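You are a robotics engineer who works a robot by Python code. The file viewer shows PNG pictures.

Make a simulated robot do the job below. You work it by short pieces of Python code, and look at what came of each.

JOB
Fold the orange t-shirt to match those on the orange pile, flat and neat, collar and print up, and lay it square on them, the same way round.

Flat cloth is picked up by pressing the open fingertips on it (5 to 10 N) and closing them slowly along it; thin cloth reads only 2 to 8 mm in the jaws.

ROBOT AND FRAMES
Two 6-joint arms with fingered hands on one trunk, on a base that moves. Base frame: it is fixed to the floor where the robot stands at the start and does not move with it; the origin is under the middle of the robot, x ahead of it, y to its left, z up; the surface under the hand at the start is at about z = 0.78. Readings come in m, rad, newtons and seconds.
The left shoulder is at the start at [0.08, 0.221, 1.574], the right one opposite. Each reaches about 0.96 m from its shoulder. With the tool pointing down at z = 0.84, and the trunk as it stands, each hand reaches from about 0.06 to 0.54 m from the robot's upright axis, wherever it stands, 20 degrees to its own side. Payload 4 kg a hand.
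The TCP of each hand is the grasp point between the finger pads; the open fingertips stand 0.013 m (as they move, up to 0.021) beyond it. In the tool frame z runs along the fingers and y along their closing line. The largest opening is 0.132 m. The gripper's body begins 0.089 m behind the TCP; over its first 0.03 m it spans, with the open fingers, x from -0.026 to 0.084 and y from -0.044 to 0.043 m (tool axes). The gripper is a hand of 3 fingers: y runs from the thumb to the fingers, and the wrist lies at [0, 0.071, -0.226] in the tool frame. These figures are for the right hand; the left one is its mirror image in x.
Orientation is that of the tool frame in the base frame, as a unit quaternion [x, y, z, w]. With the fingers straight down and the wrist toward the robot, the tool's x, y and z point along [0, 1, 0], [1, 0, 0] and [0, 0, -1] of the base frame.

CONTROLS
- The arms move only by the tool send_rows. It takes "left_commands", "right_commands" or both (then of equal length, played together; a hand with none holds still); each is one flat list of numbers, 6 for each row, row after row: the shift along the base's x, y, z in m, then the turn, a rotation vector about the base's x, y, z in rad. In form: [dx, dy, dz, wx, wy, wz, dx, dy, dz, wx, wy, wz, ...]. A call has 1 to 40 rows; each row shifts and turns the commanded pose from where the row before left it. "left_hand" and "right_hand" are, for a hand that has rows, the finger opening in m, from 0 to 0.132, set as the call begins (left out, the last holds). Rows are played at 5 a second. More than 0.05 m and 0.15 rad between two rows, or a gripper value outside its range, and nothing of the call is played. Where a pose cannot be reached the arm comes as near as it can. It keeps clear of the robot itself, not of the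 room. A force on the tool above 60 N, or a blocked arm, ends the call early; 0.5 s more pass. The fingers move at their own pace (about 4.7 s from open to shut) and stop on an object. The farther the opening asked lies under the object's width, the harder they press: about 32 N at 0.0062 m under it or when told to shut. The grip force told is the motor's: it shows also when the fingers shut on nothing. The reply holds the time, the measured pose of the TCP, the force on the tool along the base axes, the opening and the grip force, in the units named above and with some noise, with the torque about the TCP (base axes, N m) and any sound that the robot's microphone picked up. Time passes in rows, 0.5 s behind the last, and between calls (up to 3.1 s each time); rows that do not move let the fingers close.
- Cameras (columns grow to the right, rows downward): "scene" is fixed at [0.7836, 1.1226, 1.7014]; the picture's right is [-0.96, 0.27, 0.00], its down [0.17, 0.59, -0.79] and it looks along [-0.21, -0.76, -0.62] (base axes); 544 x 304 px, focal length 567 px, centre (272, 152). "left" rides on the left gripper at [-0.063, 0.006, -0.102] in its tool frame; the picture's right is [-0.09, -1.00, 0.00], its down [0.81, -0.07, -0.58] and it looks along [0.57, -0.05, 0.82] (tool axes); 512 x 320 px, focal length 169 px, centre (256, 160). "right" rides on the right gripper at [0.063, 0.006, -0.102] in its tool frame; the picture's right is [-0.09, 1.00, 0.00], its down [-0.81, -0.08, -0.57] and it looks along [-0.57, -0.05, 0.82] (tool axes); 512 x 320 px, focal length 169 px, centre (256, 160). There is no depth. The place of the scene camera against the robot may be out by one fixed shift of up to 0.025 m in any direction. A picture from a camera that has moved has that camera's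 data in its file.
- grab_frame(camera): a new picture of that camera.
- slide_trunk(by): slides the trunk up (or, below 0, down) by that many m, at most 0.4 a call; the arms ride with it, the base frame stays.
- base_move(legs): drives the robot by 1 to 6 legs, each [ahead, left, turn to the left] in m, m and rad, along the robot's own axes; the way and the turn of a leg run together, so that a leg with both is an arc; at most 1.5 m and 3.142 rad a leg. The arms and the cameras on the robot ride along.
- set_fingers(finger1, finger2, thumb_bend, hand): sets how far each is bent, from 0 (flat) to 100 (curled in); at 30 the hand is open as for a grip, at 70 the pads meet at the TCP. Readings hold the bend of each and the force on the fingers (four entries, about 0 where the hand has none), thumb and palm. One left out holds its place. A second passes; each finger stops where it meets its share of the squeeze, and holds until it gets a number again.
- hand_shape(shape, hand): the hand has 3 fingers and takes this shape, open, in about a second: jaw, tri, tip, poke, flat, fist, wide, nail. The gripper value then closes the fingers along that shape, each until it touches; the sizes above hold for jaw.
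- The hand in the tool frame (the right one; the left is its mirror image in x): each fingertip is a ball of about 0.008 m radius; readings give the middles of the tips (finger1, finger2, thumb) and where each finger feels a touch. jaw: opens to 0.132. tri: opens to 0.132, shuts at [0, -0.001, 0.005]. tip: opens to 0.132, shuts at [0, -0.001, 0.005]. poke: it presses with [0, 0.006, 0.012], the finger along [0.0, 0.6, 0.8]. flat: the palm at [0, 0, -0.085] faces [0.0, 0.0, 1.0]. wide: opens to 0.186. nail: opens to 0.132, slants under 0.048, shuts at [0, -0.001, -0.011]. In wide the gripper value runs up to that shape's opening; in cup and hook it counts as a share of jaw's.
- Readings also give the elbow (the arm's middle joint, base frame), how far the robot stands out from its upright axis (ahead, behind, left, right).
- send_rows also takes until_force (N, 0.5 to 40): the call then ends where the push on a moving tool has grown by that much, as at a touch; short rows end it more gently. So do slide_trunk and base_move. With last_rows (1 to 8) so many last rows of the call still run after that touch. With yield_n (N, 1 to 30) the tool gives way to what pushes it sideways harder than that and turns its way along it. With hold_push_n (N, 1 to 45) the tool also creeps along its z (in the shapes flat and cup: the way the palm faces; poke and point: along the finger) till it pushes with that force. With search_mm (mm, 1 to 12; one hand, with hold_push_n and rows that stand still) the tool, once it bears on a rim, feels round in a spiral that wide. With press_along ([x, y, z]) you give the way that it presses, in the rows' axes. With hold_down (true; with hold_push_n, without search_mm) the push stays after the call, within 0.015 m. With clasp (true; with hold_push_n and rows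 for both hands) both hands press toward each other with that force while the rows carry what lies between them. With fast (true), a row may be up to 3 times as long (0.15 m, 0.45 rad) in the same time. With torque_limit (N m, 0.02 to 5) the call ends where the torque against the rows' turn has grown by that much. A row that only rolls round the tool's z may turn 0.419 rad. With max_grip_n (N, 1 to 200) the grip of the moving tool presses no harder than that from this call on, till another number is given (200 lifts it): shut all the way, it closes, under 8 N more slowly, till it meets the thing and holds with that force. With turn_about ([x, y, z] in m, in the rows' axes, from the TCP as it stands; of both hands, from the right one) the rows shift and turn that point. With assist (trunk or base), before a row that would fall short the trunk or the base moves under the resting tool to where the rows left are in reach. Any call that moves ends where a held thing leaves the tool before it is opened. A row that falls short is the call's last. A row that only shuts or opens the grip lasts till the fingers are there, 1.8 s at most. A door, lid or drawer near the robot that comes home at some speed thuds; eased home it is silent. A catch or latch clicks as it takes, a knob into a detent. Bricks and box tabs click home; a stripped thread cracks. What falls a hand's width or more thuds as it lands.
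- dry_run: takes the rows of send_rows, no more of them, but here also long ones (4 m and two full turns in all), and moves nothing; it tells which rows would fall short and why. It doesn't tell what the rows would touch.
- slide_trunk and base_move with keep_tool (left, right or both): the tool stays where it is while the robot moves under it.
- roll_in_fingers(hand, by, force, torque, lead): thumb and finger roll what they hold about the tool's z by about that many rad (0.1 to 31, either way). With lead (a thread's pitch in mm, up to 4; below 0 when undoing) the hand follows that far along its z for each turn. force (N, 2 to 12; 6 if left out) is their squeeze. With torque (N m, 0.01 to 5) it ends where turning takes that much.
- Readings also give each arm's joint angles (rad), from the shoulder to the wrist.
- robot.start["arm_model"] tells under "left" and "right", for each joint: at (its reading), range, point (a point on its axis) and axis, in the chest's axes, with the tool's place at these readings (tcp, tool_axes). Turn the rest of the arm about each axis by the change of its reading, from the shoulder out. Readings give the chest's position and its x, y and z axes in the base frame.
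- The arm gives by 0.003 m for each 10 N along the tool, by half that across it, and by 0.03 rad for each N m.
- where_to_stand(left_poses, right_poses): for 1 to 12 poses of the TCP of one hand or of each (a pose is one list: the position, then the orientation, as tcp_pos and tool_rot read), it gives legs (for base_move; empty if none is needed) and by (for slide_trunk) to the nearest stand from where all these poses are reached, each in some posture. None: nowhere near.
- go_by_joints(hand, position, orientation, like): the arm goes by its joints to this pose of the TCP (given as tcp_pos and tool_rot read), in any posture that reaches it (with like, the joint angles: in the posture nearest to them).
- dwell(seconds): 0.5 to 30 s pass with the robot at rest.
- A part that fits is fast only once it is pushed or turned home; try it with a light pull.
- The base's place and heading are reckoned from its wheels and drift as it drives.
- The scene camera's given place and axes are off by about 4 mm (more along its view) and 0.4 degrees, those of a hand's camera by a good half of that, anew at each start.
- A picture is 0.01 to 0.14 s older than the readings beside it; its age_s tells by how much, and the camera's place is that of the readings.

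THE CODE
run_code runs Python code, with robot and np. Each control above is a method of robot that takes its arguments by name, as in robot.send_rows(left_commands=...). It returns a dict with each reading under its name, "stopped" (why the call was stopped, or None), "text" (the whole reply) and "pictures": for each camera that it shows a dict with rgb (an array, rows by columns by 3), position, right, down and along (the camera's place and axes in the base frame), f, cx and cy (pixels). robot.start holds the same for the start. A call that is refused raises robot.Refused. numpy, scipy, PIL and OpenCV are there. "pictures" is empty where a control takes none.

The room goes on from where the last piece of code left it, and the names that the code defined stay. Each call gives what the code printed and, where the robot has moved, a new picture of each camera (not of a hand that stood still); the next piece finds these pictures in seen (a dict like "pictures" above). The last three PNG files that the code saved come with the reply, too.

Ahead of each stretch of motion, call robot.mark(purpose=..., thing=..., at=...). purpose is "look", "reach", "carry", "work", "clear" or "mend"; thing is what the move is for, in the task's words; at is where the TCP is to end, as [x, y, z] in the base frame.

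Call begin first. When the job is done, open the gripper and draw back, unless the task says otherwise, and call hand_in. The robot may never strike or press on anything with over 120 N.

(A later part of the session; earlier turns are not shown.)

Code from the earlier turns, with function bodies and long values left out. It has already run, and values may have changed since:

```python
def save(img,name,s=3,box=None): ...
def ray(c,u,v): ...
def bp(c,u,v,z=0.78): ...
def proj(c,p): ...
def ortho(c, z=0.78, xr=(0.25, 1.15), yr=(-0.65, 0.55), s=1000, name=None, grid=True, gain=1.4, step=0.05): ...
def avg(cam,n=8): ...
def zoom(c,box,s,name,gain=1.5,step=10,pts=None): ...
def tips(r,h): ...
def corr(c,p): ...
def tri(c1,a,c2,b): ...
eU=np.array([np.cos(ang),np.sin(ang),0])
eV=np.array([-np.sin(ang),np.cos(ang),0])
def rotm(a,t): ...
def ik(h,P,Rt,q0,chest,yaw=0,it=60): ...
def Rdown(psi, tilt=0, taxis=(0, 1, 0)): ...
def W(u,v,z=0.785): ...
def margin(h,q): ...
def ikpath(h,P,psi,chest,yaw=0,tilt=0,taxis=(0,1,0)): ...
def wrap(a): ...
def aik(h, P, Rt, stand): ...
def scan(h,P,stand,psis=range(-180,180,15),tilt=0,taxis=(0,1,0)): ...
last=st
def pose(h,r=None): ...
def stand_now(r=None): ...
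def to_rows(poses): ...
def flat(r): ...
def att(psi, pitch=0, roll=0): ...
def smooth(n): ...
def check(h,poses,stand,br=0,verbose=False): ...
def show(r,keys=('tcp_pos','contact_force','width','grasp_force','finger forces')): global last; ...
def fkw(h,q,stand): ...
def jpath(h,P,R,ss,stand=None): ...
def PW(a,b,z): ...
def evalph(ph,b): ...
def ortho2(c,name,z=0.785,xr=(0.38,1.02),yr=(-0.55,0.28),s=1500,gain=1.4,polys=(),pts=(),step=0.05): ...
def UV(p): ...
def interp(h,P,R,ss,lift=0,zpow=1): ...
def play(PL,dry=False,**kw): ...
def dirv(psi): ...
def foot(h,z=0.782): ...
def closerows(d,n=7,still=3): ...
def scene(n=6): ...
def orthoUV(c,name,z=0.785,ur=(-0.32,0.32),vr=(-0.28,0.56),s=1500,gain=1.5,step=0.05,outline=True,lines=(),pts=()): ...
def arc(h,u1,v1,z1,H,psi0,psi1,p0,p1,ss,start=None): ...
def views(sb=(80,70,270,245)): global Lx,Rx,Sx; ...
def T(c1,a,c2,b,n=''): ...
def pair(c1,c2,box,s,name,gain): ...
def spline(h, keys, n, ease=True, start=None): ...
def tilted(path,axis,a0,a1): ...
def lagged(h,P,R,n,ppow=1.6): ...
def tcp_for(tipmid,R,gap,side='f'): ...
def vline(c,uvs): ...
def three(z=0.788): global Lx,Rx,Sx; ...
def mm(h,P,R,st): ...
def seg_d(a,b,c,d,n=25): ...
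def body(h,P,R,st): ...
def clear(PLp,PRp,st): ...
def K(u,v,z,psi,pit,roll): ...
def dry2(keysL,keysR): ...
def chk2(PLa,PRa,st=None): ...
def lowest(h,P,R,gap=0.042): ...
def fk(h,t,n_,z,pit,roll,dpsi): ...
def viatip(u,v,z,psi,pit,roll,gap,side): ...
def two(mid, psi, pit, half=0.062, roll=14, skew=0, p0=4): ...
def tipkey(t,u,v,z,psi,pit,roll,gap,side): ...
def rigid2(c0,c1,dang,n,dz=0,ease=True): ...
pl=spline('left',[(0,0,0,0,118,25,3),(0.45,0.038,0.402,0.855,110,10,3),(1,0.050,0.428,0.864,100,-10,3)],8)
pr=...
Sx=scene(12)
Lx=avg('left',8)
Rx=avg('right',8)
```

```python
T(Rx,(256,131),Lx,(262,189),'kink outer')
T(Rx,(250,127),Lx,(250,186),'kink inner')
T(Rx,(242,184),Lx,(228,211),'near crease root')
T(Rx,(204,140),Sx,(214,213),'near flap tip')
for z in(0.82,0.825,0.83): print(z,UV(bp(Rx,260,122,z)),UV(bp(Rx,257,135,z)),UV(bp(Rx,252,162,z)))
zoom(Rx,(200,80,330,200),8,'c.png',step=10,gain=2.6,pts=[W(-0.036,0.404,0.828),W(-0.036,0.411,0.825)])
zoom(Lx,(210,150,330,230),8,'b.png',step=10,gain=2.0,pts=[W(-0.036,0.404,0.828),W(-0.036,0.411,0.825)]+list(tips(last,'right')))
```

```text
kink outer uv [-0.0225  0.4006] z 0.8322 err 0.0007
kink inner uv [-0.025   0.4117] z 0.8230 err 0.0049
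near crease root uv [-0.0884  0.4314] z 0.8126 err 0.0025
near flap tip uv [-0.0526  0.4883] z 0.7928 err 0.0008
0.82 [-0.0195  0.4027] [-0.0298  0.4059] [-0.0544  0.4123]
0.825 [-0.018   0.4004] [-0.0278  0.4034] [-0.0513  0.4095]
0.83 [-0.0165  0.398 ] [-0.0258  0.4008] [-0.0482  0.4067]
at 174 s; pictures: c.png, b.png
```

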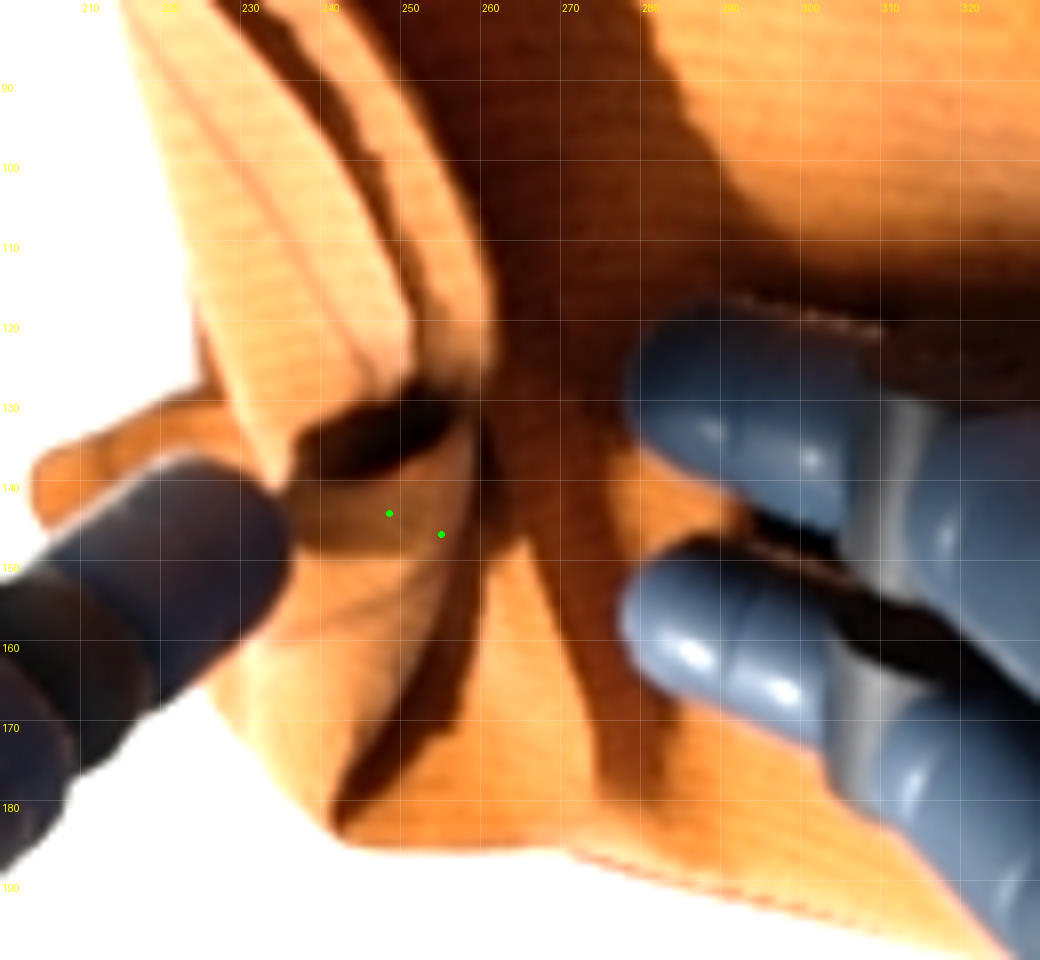

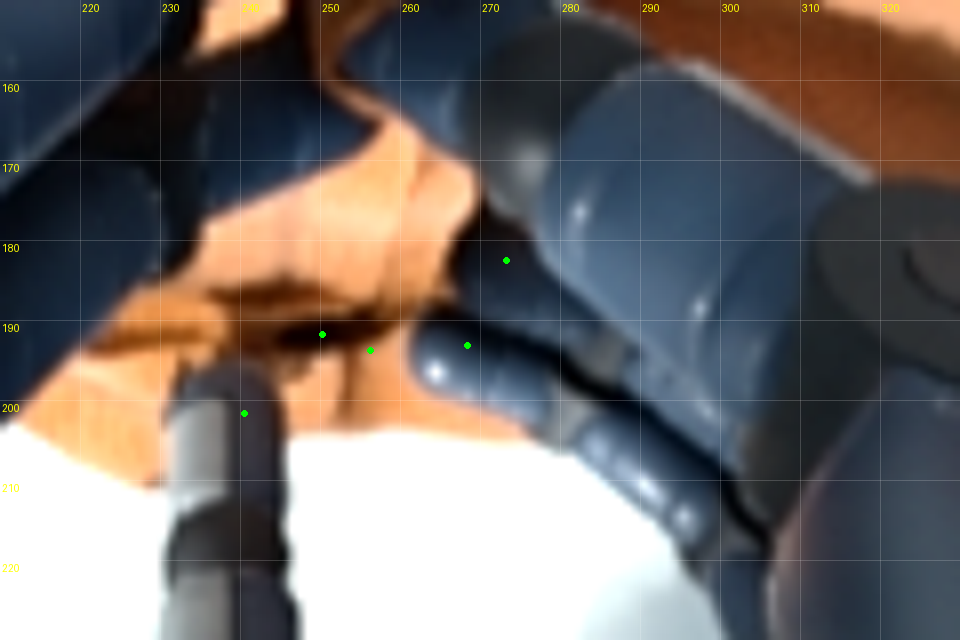

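```python
d=0.003*eU+0.007*eV+np.array([0,0,-0.003])
r=show(robot.send_rows(right_commands=flat(np.array(closerows(d,3,3))),right_hand=0.0))
print([np.r_[UV(p),p[2]] for p in tips(last,'right')])
Sx=scene(12);Lx=avg('left',8);Rx=avg('right',8)
zoom(Sx,(130,125,250,230),9,'a.png',step=5,gain=1.9)
zoom(Lx,(170,50,430,250),4,'b.png',step=10,gain=1.6)
zoom(Rx,(130,20,380,220),4,'c.png',step=10,gain=2.0)
```

```text
t 175.8 stopped: None | base [0.2243, -0.0563, -0.193] chest [0.2252, -0.0554, 1.4003]
   left tcp_pos=[0.7602, 0.1355, 0.8643] contact_force=[-0.7, 0.2, -0.8] width=0.0 grasp_force=31.9 finger forces=[0.0, 0.1, 0.1, 0.0, 0.1, 0.0]
   right tcp_pos=[0.6772, 0.1108, 0.8286] contact_force=[-0.4, -1.3, -0.9] width=0.0 grasp_force=27.8 finger forces=[0.0, 0.0, 0.0, 0.1, 0.0, 0.0]
[array([-0.0215,  0.4058,  0.8212]), array([-0.0448,  0.4068,  0.8184]), array([-0.0333,  0.4187,  0.8269])]
at 176 s; pictures: scene, right, a.png, b.png, c.png
```

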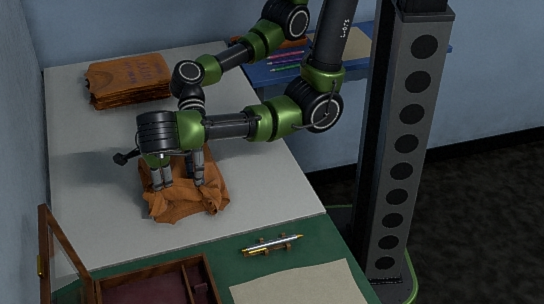

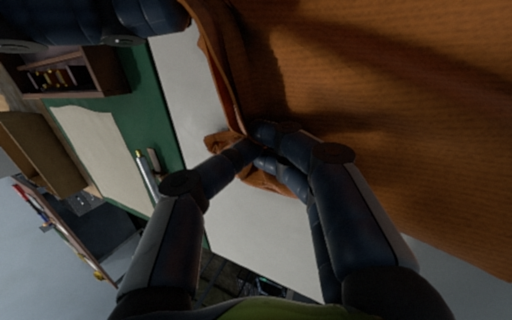

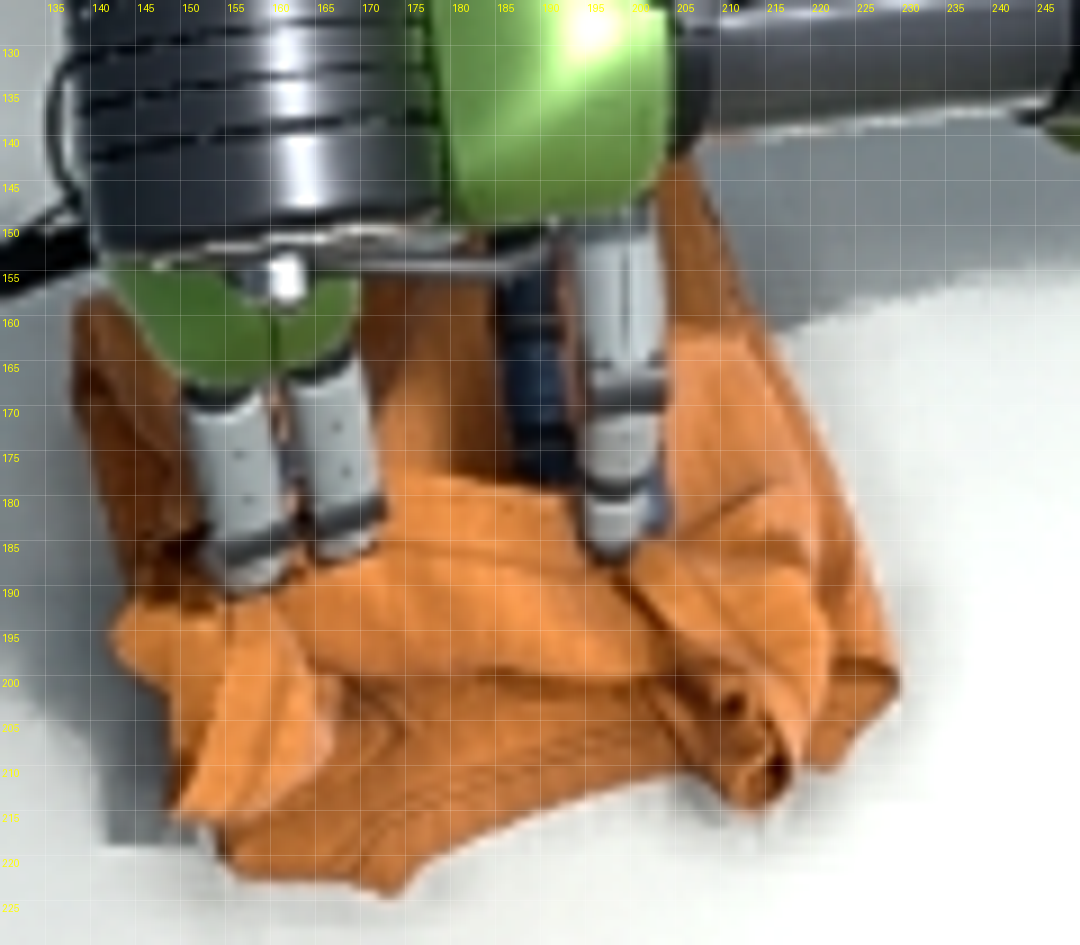

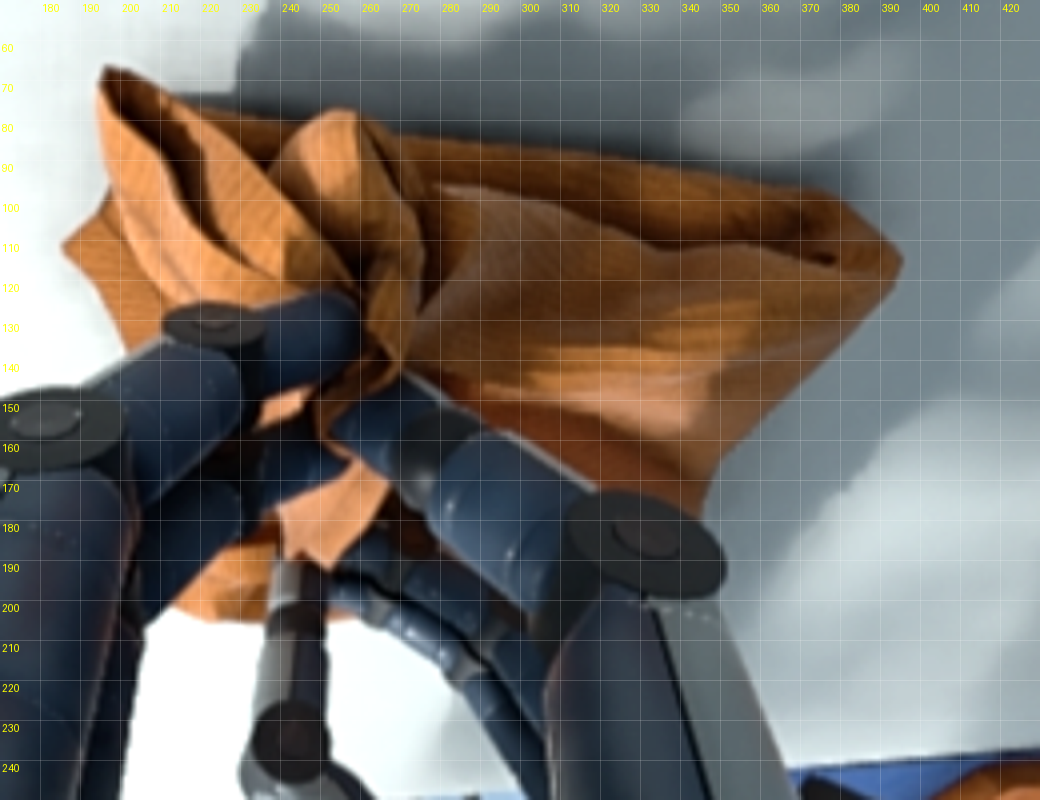

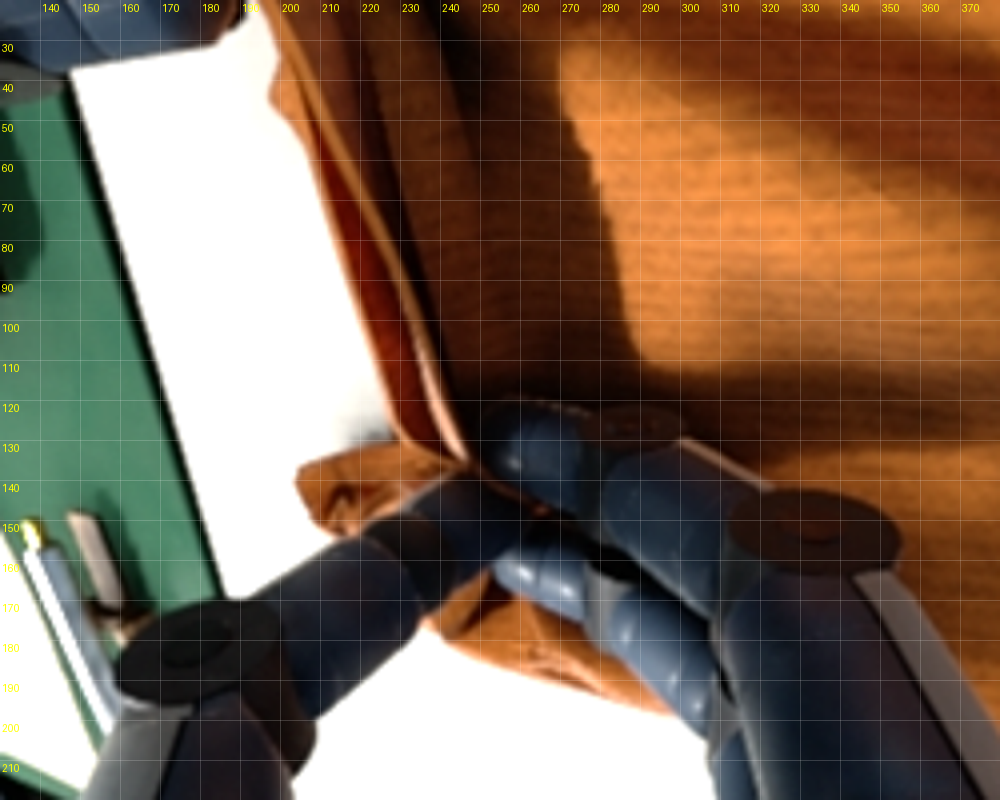

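```python
pl=spline('left',[(0,0,0,0,100,-10,3),(0.5,0.054,0.405,0.848,100,-14,12),(1,0.054,0.388,0.824,100,-14,18)],7)
pr=spline('right',[(0,0,0,0,-85,-25,8),(1,-0.033,0.410,0.831,-85,-27,16)],7)
chk2(pl,pr);play({'left':pl,'right':pr},dry=True)
```

```text
clear min 0.021 th-cam at 0 | margins L 0.18 R 0.95
   L max step 0.010 m 0.054 rad
   R max step 0.001 m 0.026 rad
every row is in reach
left fingertips at the last pose, as now bent (base frame): [[0.775, 0.1, 0.813], [0.753, 0.097, 0.822], [0.766, 0.089, 0.821]]
right fingertips at the last pose, as now bent (base frame): [[0.692, 0.112, 0.829], [0.668, 0.112, 0.823], [0.679, 0.117, 0.83]]
at 180 s; pictures: scene
```

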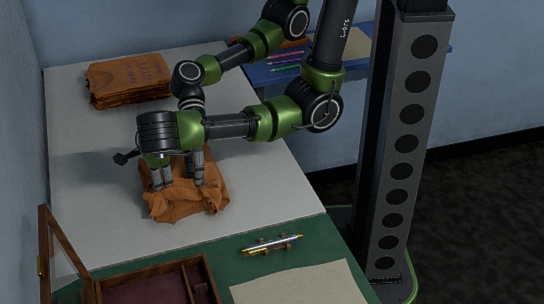

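```python
Sx=scene(12);Lx=avg('left',8);Rx=avg('right',8)
zoom(Sx,(130,125,250,230),9,'a.png',step=5,gain=1.9)
zoom(Lx,(200,130,330,230),8,'b.png',step=10,gain=1.6)
zoom(Rx,(190,80,330,200),8,'c.png',step=10,gain=3.0)
```

```text
at 183 s; pictures: a.png, b.png, c.png
```

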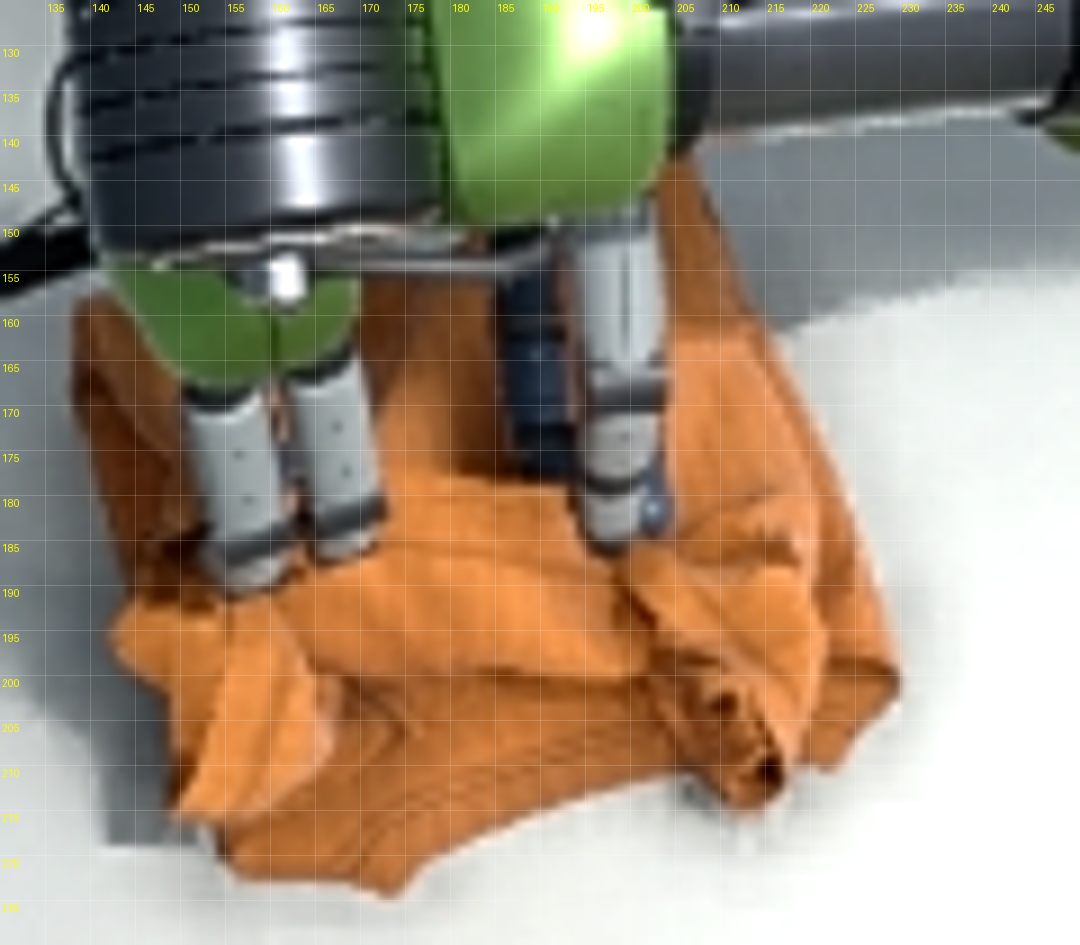

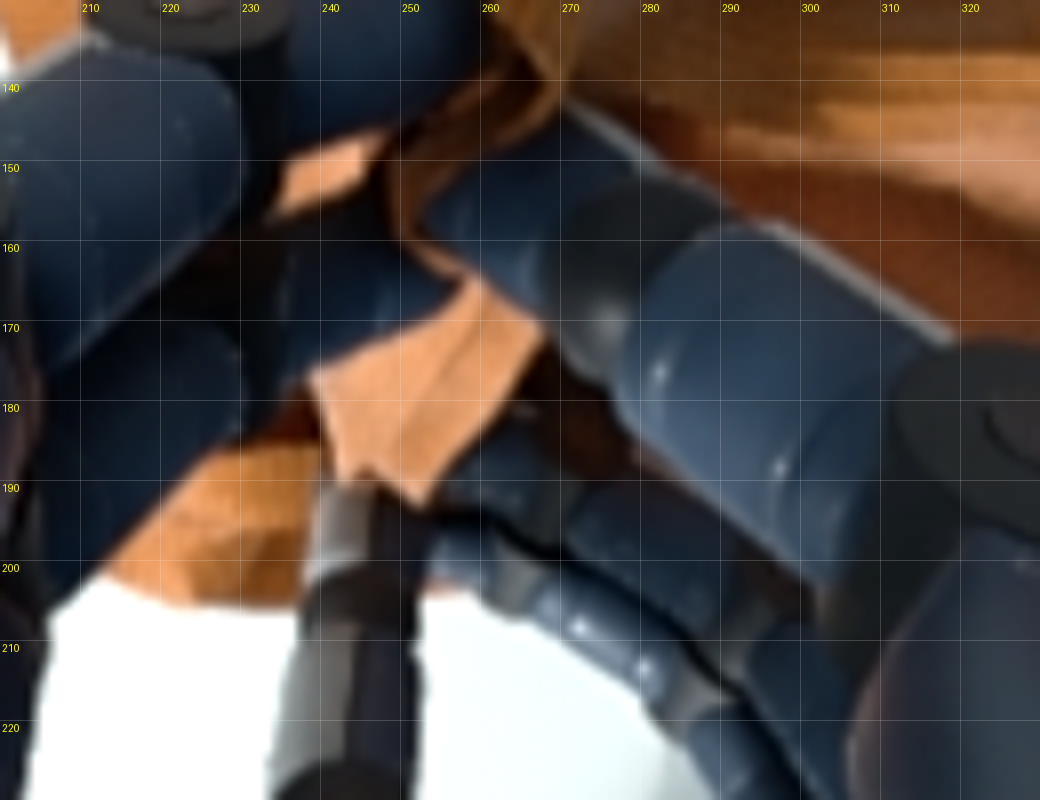

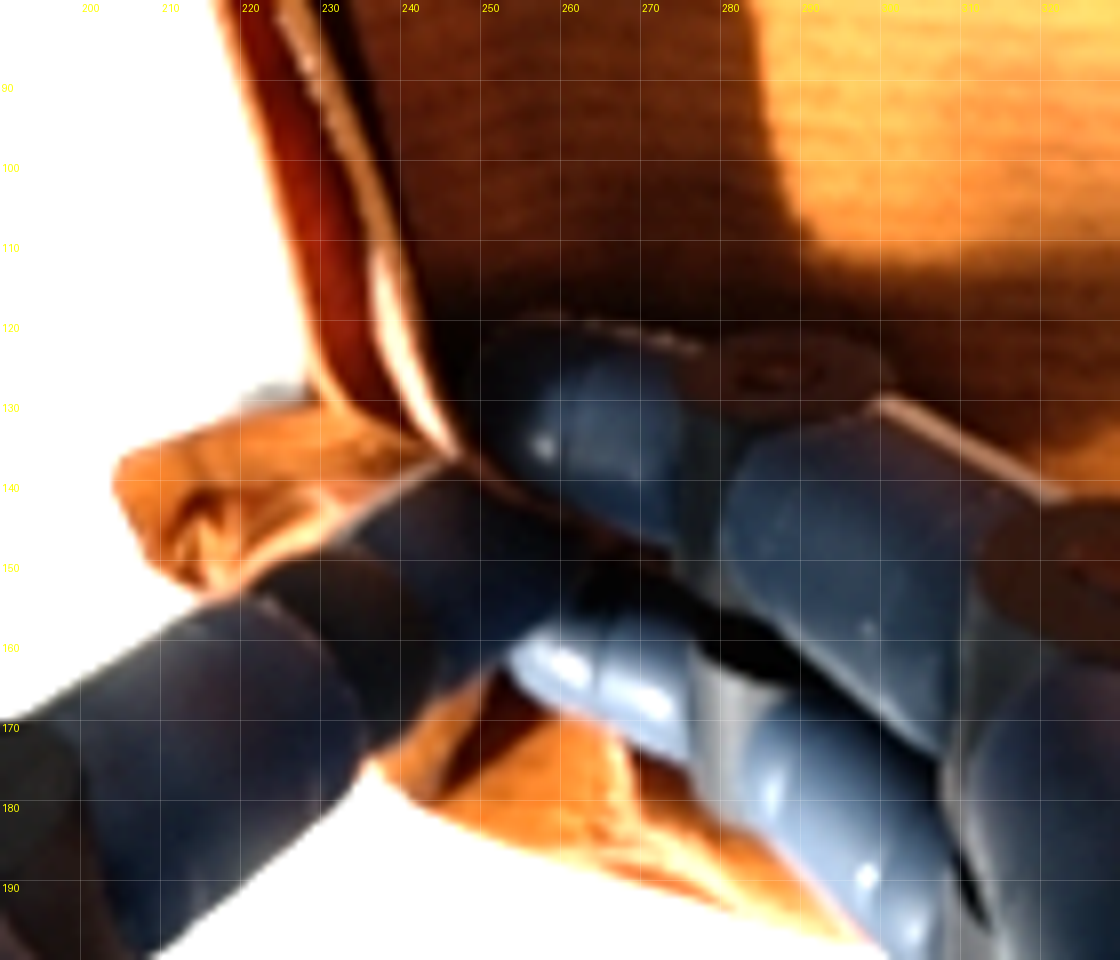

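```python
pl=spline('left',[(0,0,0,0,100,-10,3),(0.5,0.054,0.405,0.850,100,-13,11),(1,0.054,0.388,0.830,100,-13,16)],7)
pr=spline('right',[(0,0,0,0,-85,-25,8),(1,-0.033,0.410,0.831,-85,-27,16)],7)
chk2(pl,pr)
robot.mark(purpose='mend',thing='far side of the folded orange t-shirt',at=list(pl[-1][0]))
play({'left':pl,'right':pr})
Sx=scene(12);Lx=avg('left',8);Rx=avg('right',8)
zoom(Sx,(120,115,250,230),8,'a.png',step=5,gain=1.9)
zoom(Lx,(150,50,470,280),3,'b.png',step=10,gain=1.6)
zoom(Rx,(100,0,512,300),3,'c.png',step=20,gain=2.0)
```

```text
clear min 0.021 th-cam at 0 | margins L 0.19 R 0.95
   L max step 0.009 m 0.047 rad
   R max step 0.001 m 0.026 rad
t 185.3 stopped: None | base [0.2243, -0.0563, -0.193] chest [0.2254, -0.0554, 1.4004]
   left tcp_pos=[0.7661, 0.0957, 0.8299] contact_force=[-0.9, 0.4, 1.4] width=0.0 grasp_force=32.1 finger forces=[0.0, 0.0, 0.0, 0.0, 0.1, 0.2]
   right tcp_pos=[0.6786, 0.1123, 0.8307] contact_force=[0.1, -1.9, -1.4] width=0.0 grasp_force=32.0 finger forces=[0.0, 0.0, 0.0, 0.0, 0.0, 0.0]
at 185 s; pictures: scene, right, left, a.png, b.png, c.png
```

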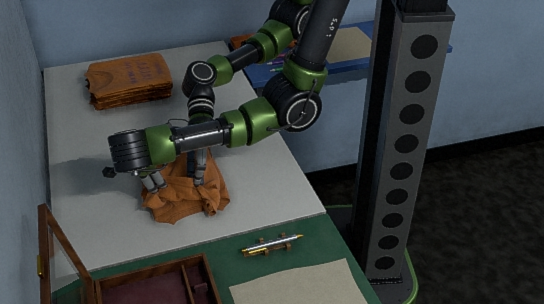

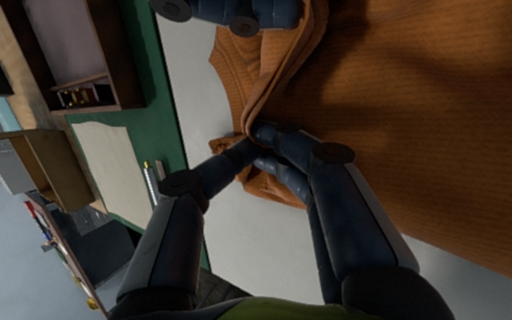

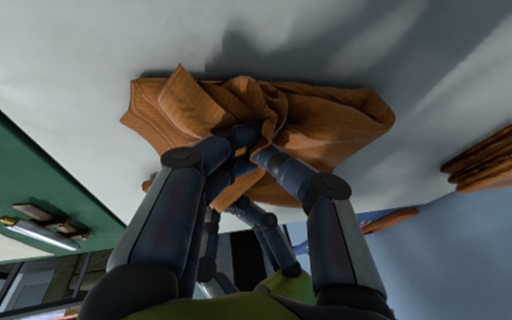

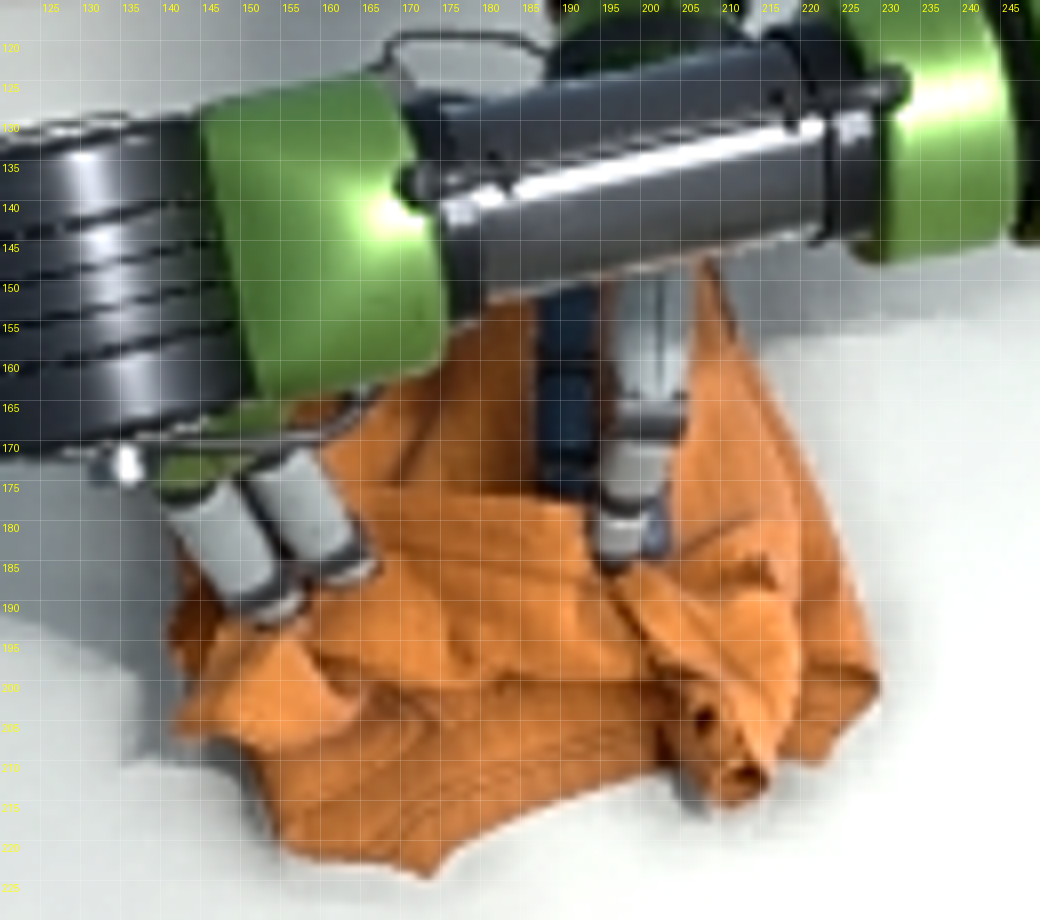

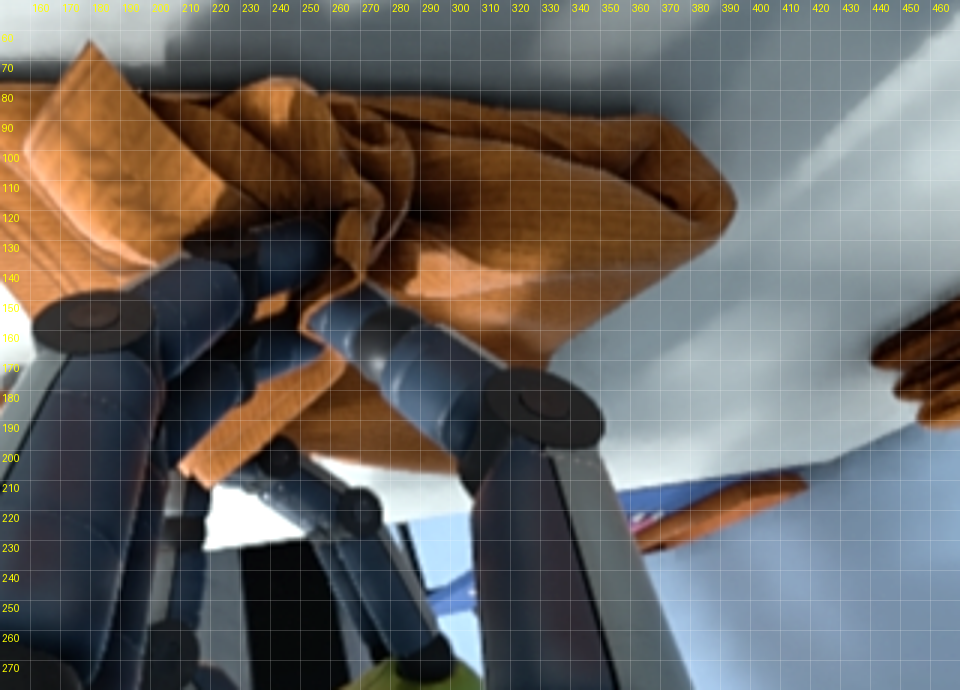

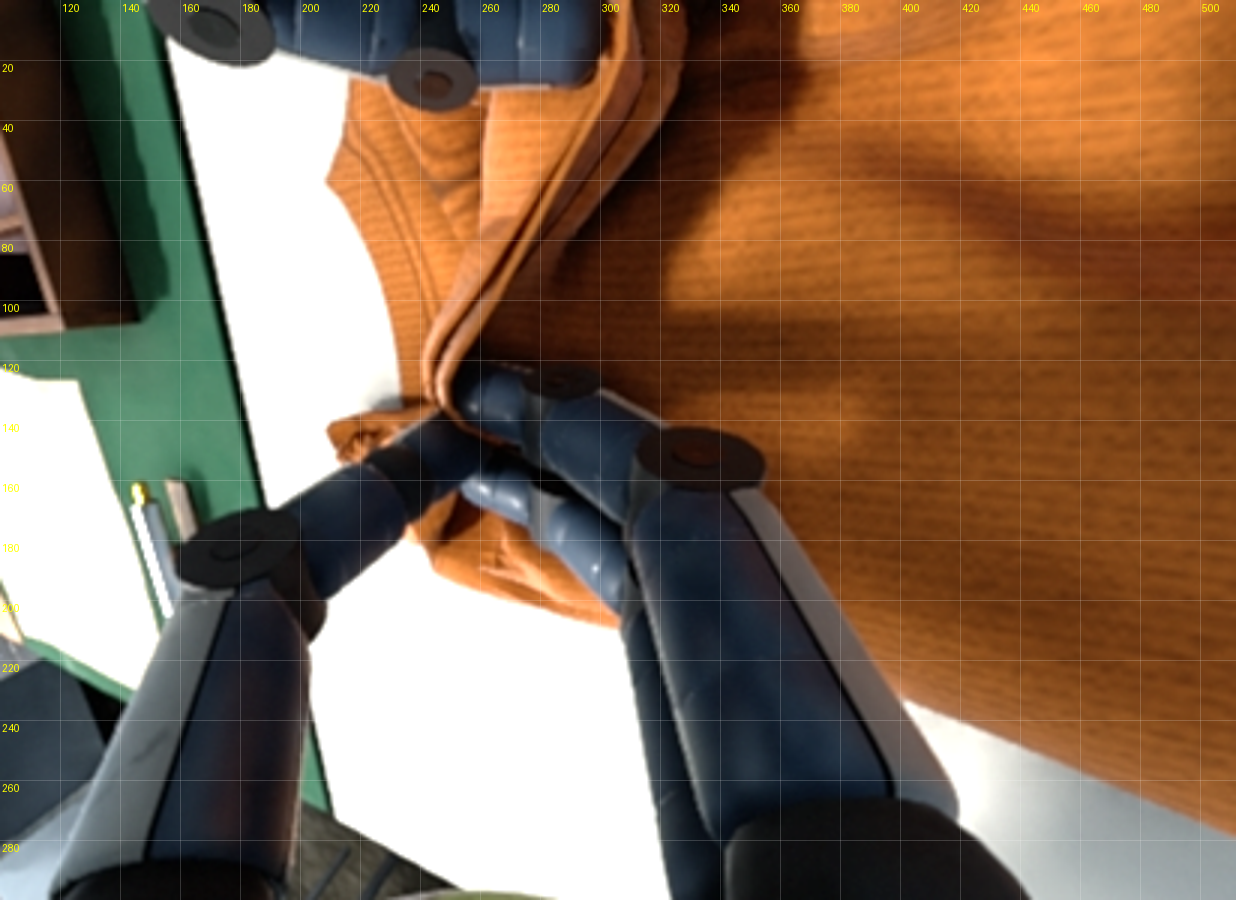

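```python
pl=spline('left',[(0,0,0,0,100,-13,16),(0.5,0.055,0.388,0.833,100,-10,16),(1,0.058,0.392,0.850,100,-6,16)],8,ease=False)
chk2(pl,[pose('right')]*9);play({'left':pl},dry=True)
play({'left':pl},left_hand=0.03)
Sx=scene(12);Lx=avg('left',8);Rx=avg('right',8)
zoom(Sx,(120,115,250,230),8,'a.png',step=5,gain=1.9)
zoom(Lx,(150,30,450,250),4,'b.png',step=10,gain=1.6)
zoom(Rx,(100,0,512,300),3,'c.png',step=20,gain=2.0)
```

```text
clear min 0.033 palm-cam at 5 | margins L 0.17 R 1.09
   L max step 0.006 m 0.019 rad
   R max step 0.000 m 0.000 rad
every row is in reach
left fingertips at the last pose, as now bent (base frame): [[0.779, 0.105, 0.84], [0.757, 0.1, 0.848], [0.77, 0.094, 0.846]]
t 187.6 stopped: None | base [0.2243, -0.0563, -0.193] chest [0.2253, -0.0555, 1.4003]
   left tcp_pos=[0.7706, 0.0994, 0.85] contact_force=[-1.6, 0.3, -0.3] width=0.0299 grasp_force=0.0 finger forces=[0.1, 0.0, 0.0, 0.0, 0.0, 0.0]
   right tcp_pos=[0.6785, 0.1123, 0.8307] contact_force=[-0.3, -1.6, -1.4] width=0.0 grasp_force=32.0 finger forces=[0.0, 0.1, 0.0, 0.0, 0.0, 0.0]
at 188 s; pictures: scene, left, a.png, b.png, c.png
```

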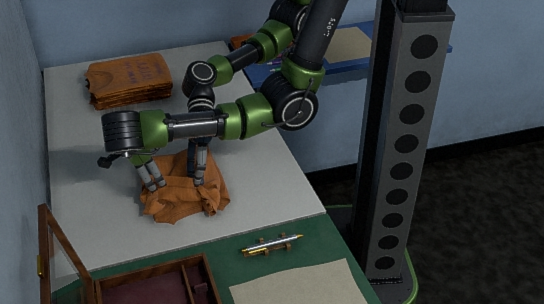

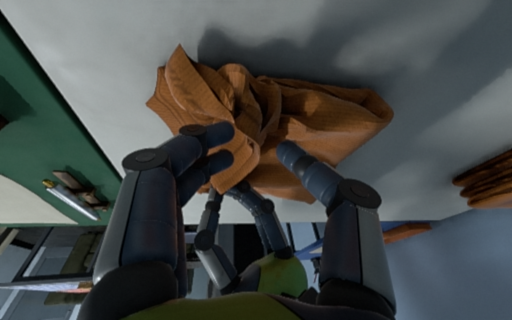

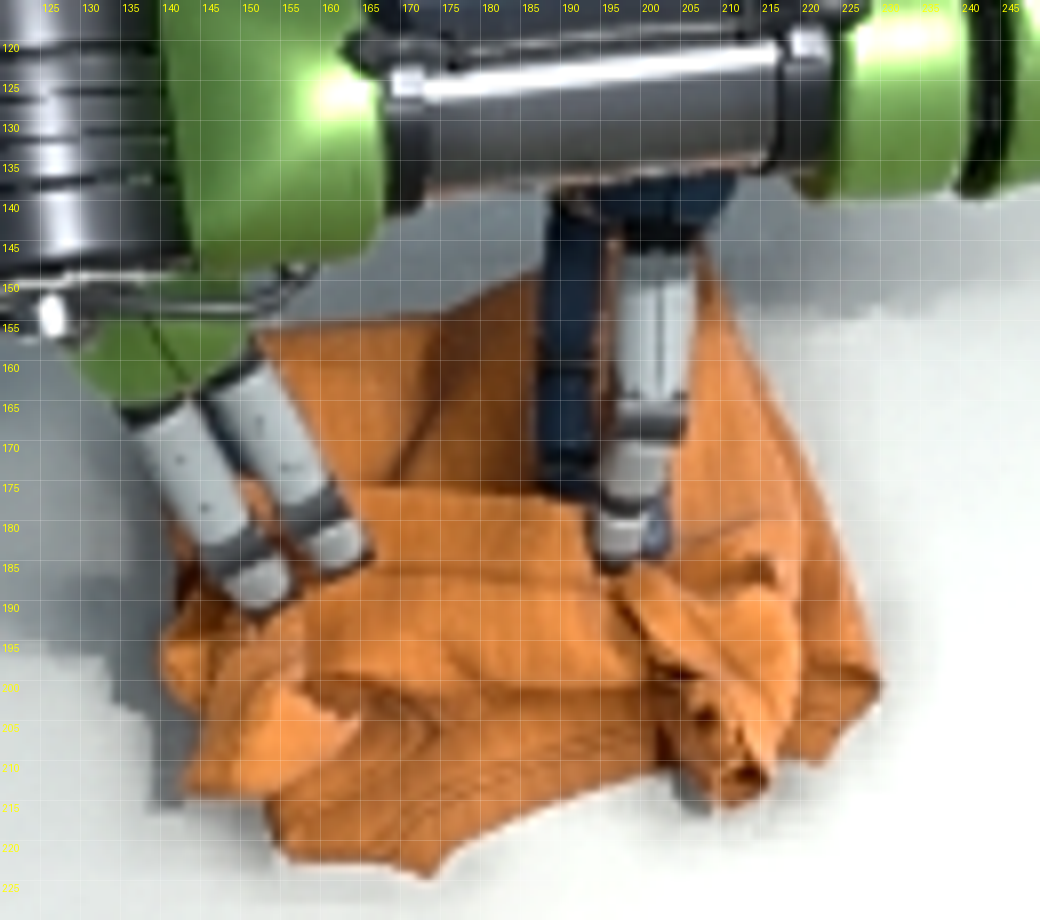

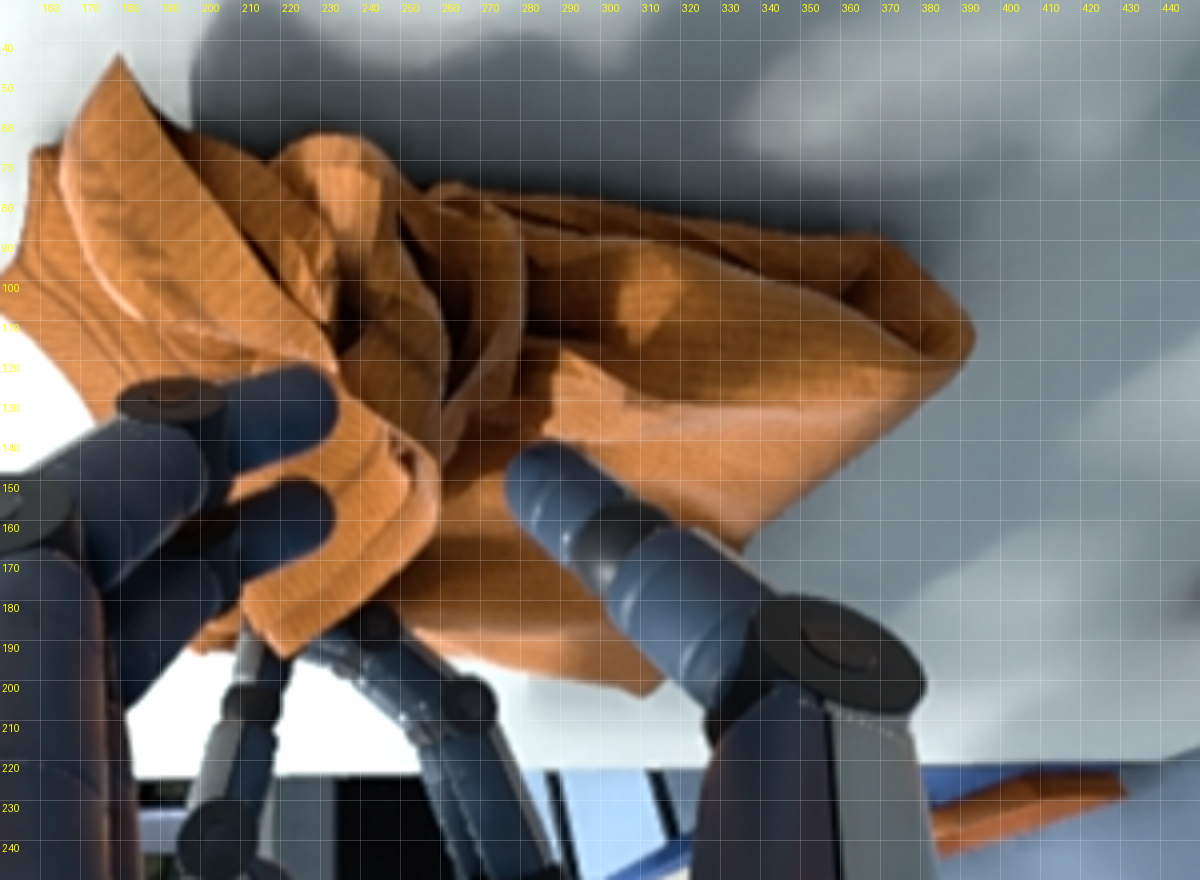

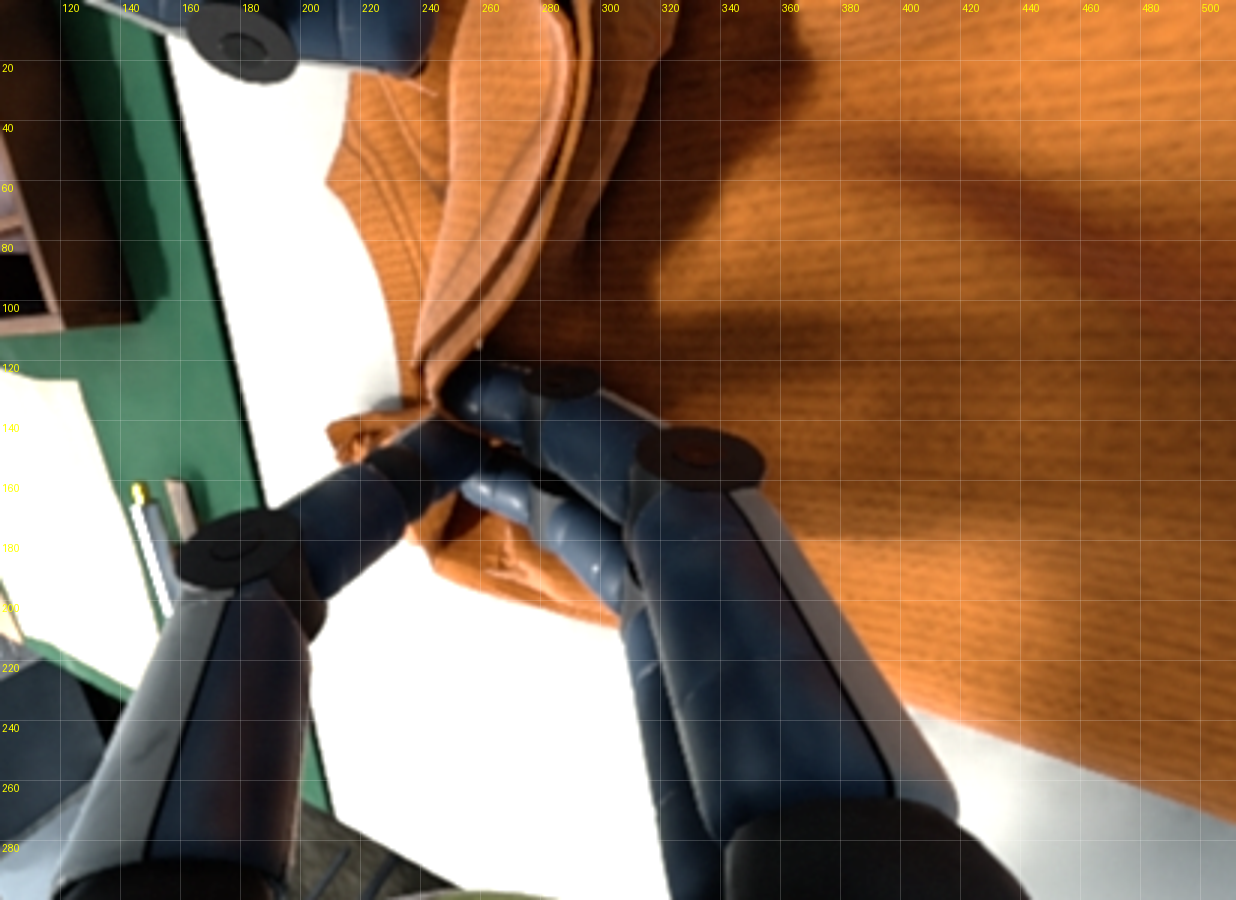

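```python
L5x,R5x=Lx,Rx
pr=spline('right',[(0,0,0,0,-85,-27,16),(1,-0.046,0.412,0.882,-85,-20,12)],7)
pl=spline('left',[(0,0,0,0,100,-6,16),(1,0.056,0.396,0.885,98,-6,12)],7)
chk2(pl,pr);play({'left':pl,'right':pr},dry=True)
robot.mark(purpose='mend',thing='hem half of the orange t-shirt',at=list(pr[-1][0]))
play({'left':pl,'right':pr})
Sx=scene(12);Lx=avg('left',8);Rx=avg('right',8)
zoom(Sx,(120,115,250,230),8,'a.png',step=5,gain=1.9)
zoom(Lx,(150,30,450,250),4,'b.png',step=10,gain=1.6)
zoom(Rx,(100,0,512,300),3,'c.png',step=20,gain=2.0)
```

```text
clear min 0.027 palm-cam at 7 | margins L 0.11 R 0.92
   L max step 0.006 m 0.013 rad
   R max step 0.009 m 0.025 rad
every row is in reach
left fingertips at the last pose, as now bent (base frame): [[0.775, 0.127, 0.875], [0.752, 0.124, 0.88], [0.77, 0.078, 0.882]]
right fingertips at the last pose, as now bent (base frame): [[0.678, 0.113, 0.88], [0.655, 0.112, 0.874], [0.666, 0.118, 0.88]]
t 189.7 stopped: None | base [0.2243, -0.0563, -0.193] chest [0.2253, -0.0554, 1.4003]
   left tcp_pos=[0.7681, 0.1032, 0.8846] contact_force=[-1.5, 0.5, -0.5] width=0.0299 grasp_force=0.0 finger forces=[0.0, 0.0, 0.0, 0.0, 0.0, 0.0]
   right tcp_pos=[0.6657, 0.1131, 0.8823] contact_force=[-0.5, -1.1, -1.7] width=0.0 grasp_force=31.9 finger forces=[0.0, 0.1, 0.0, 0.1, 0.0, 0.0]
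at 190 s; pictures: scene, right, left, a.png, b.png, c.png
```

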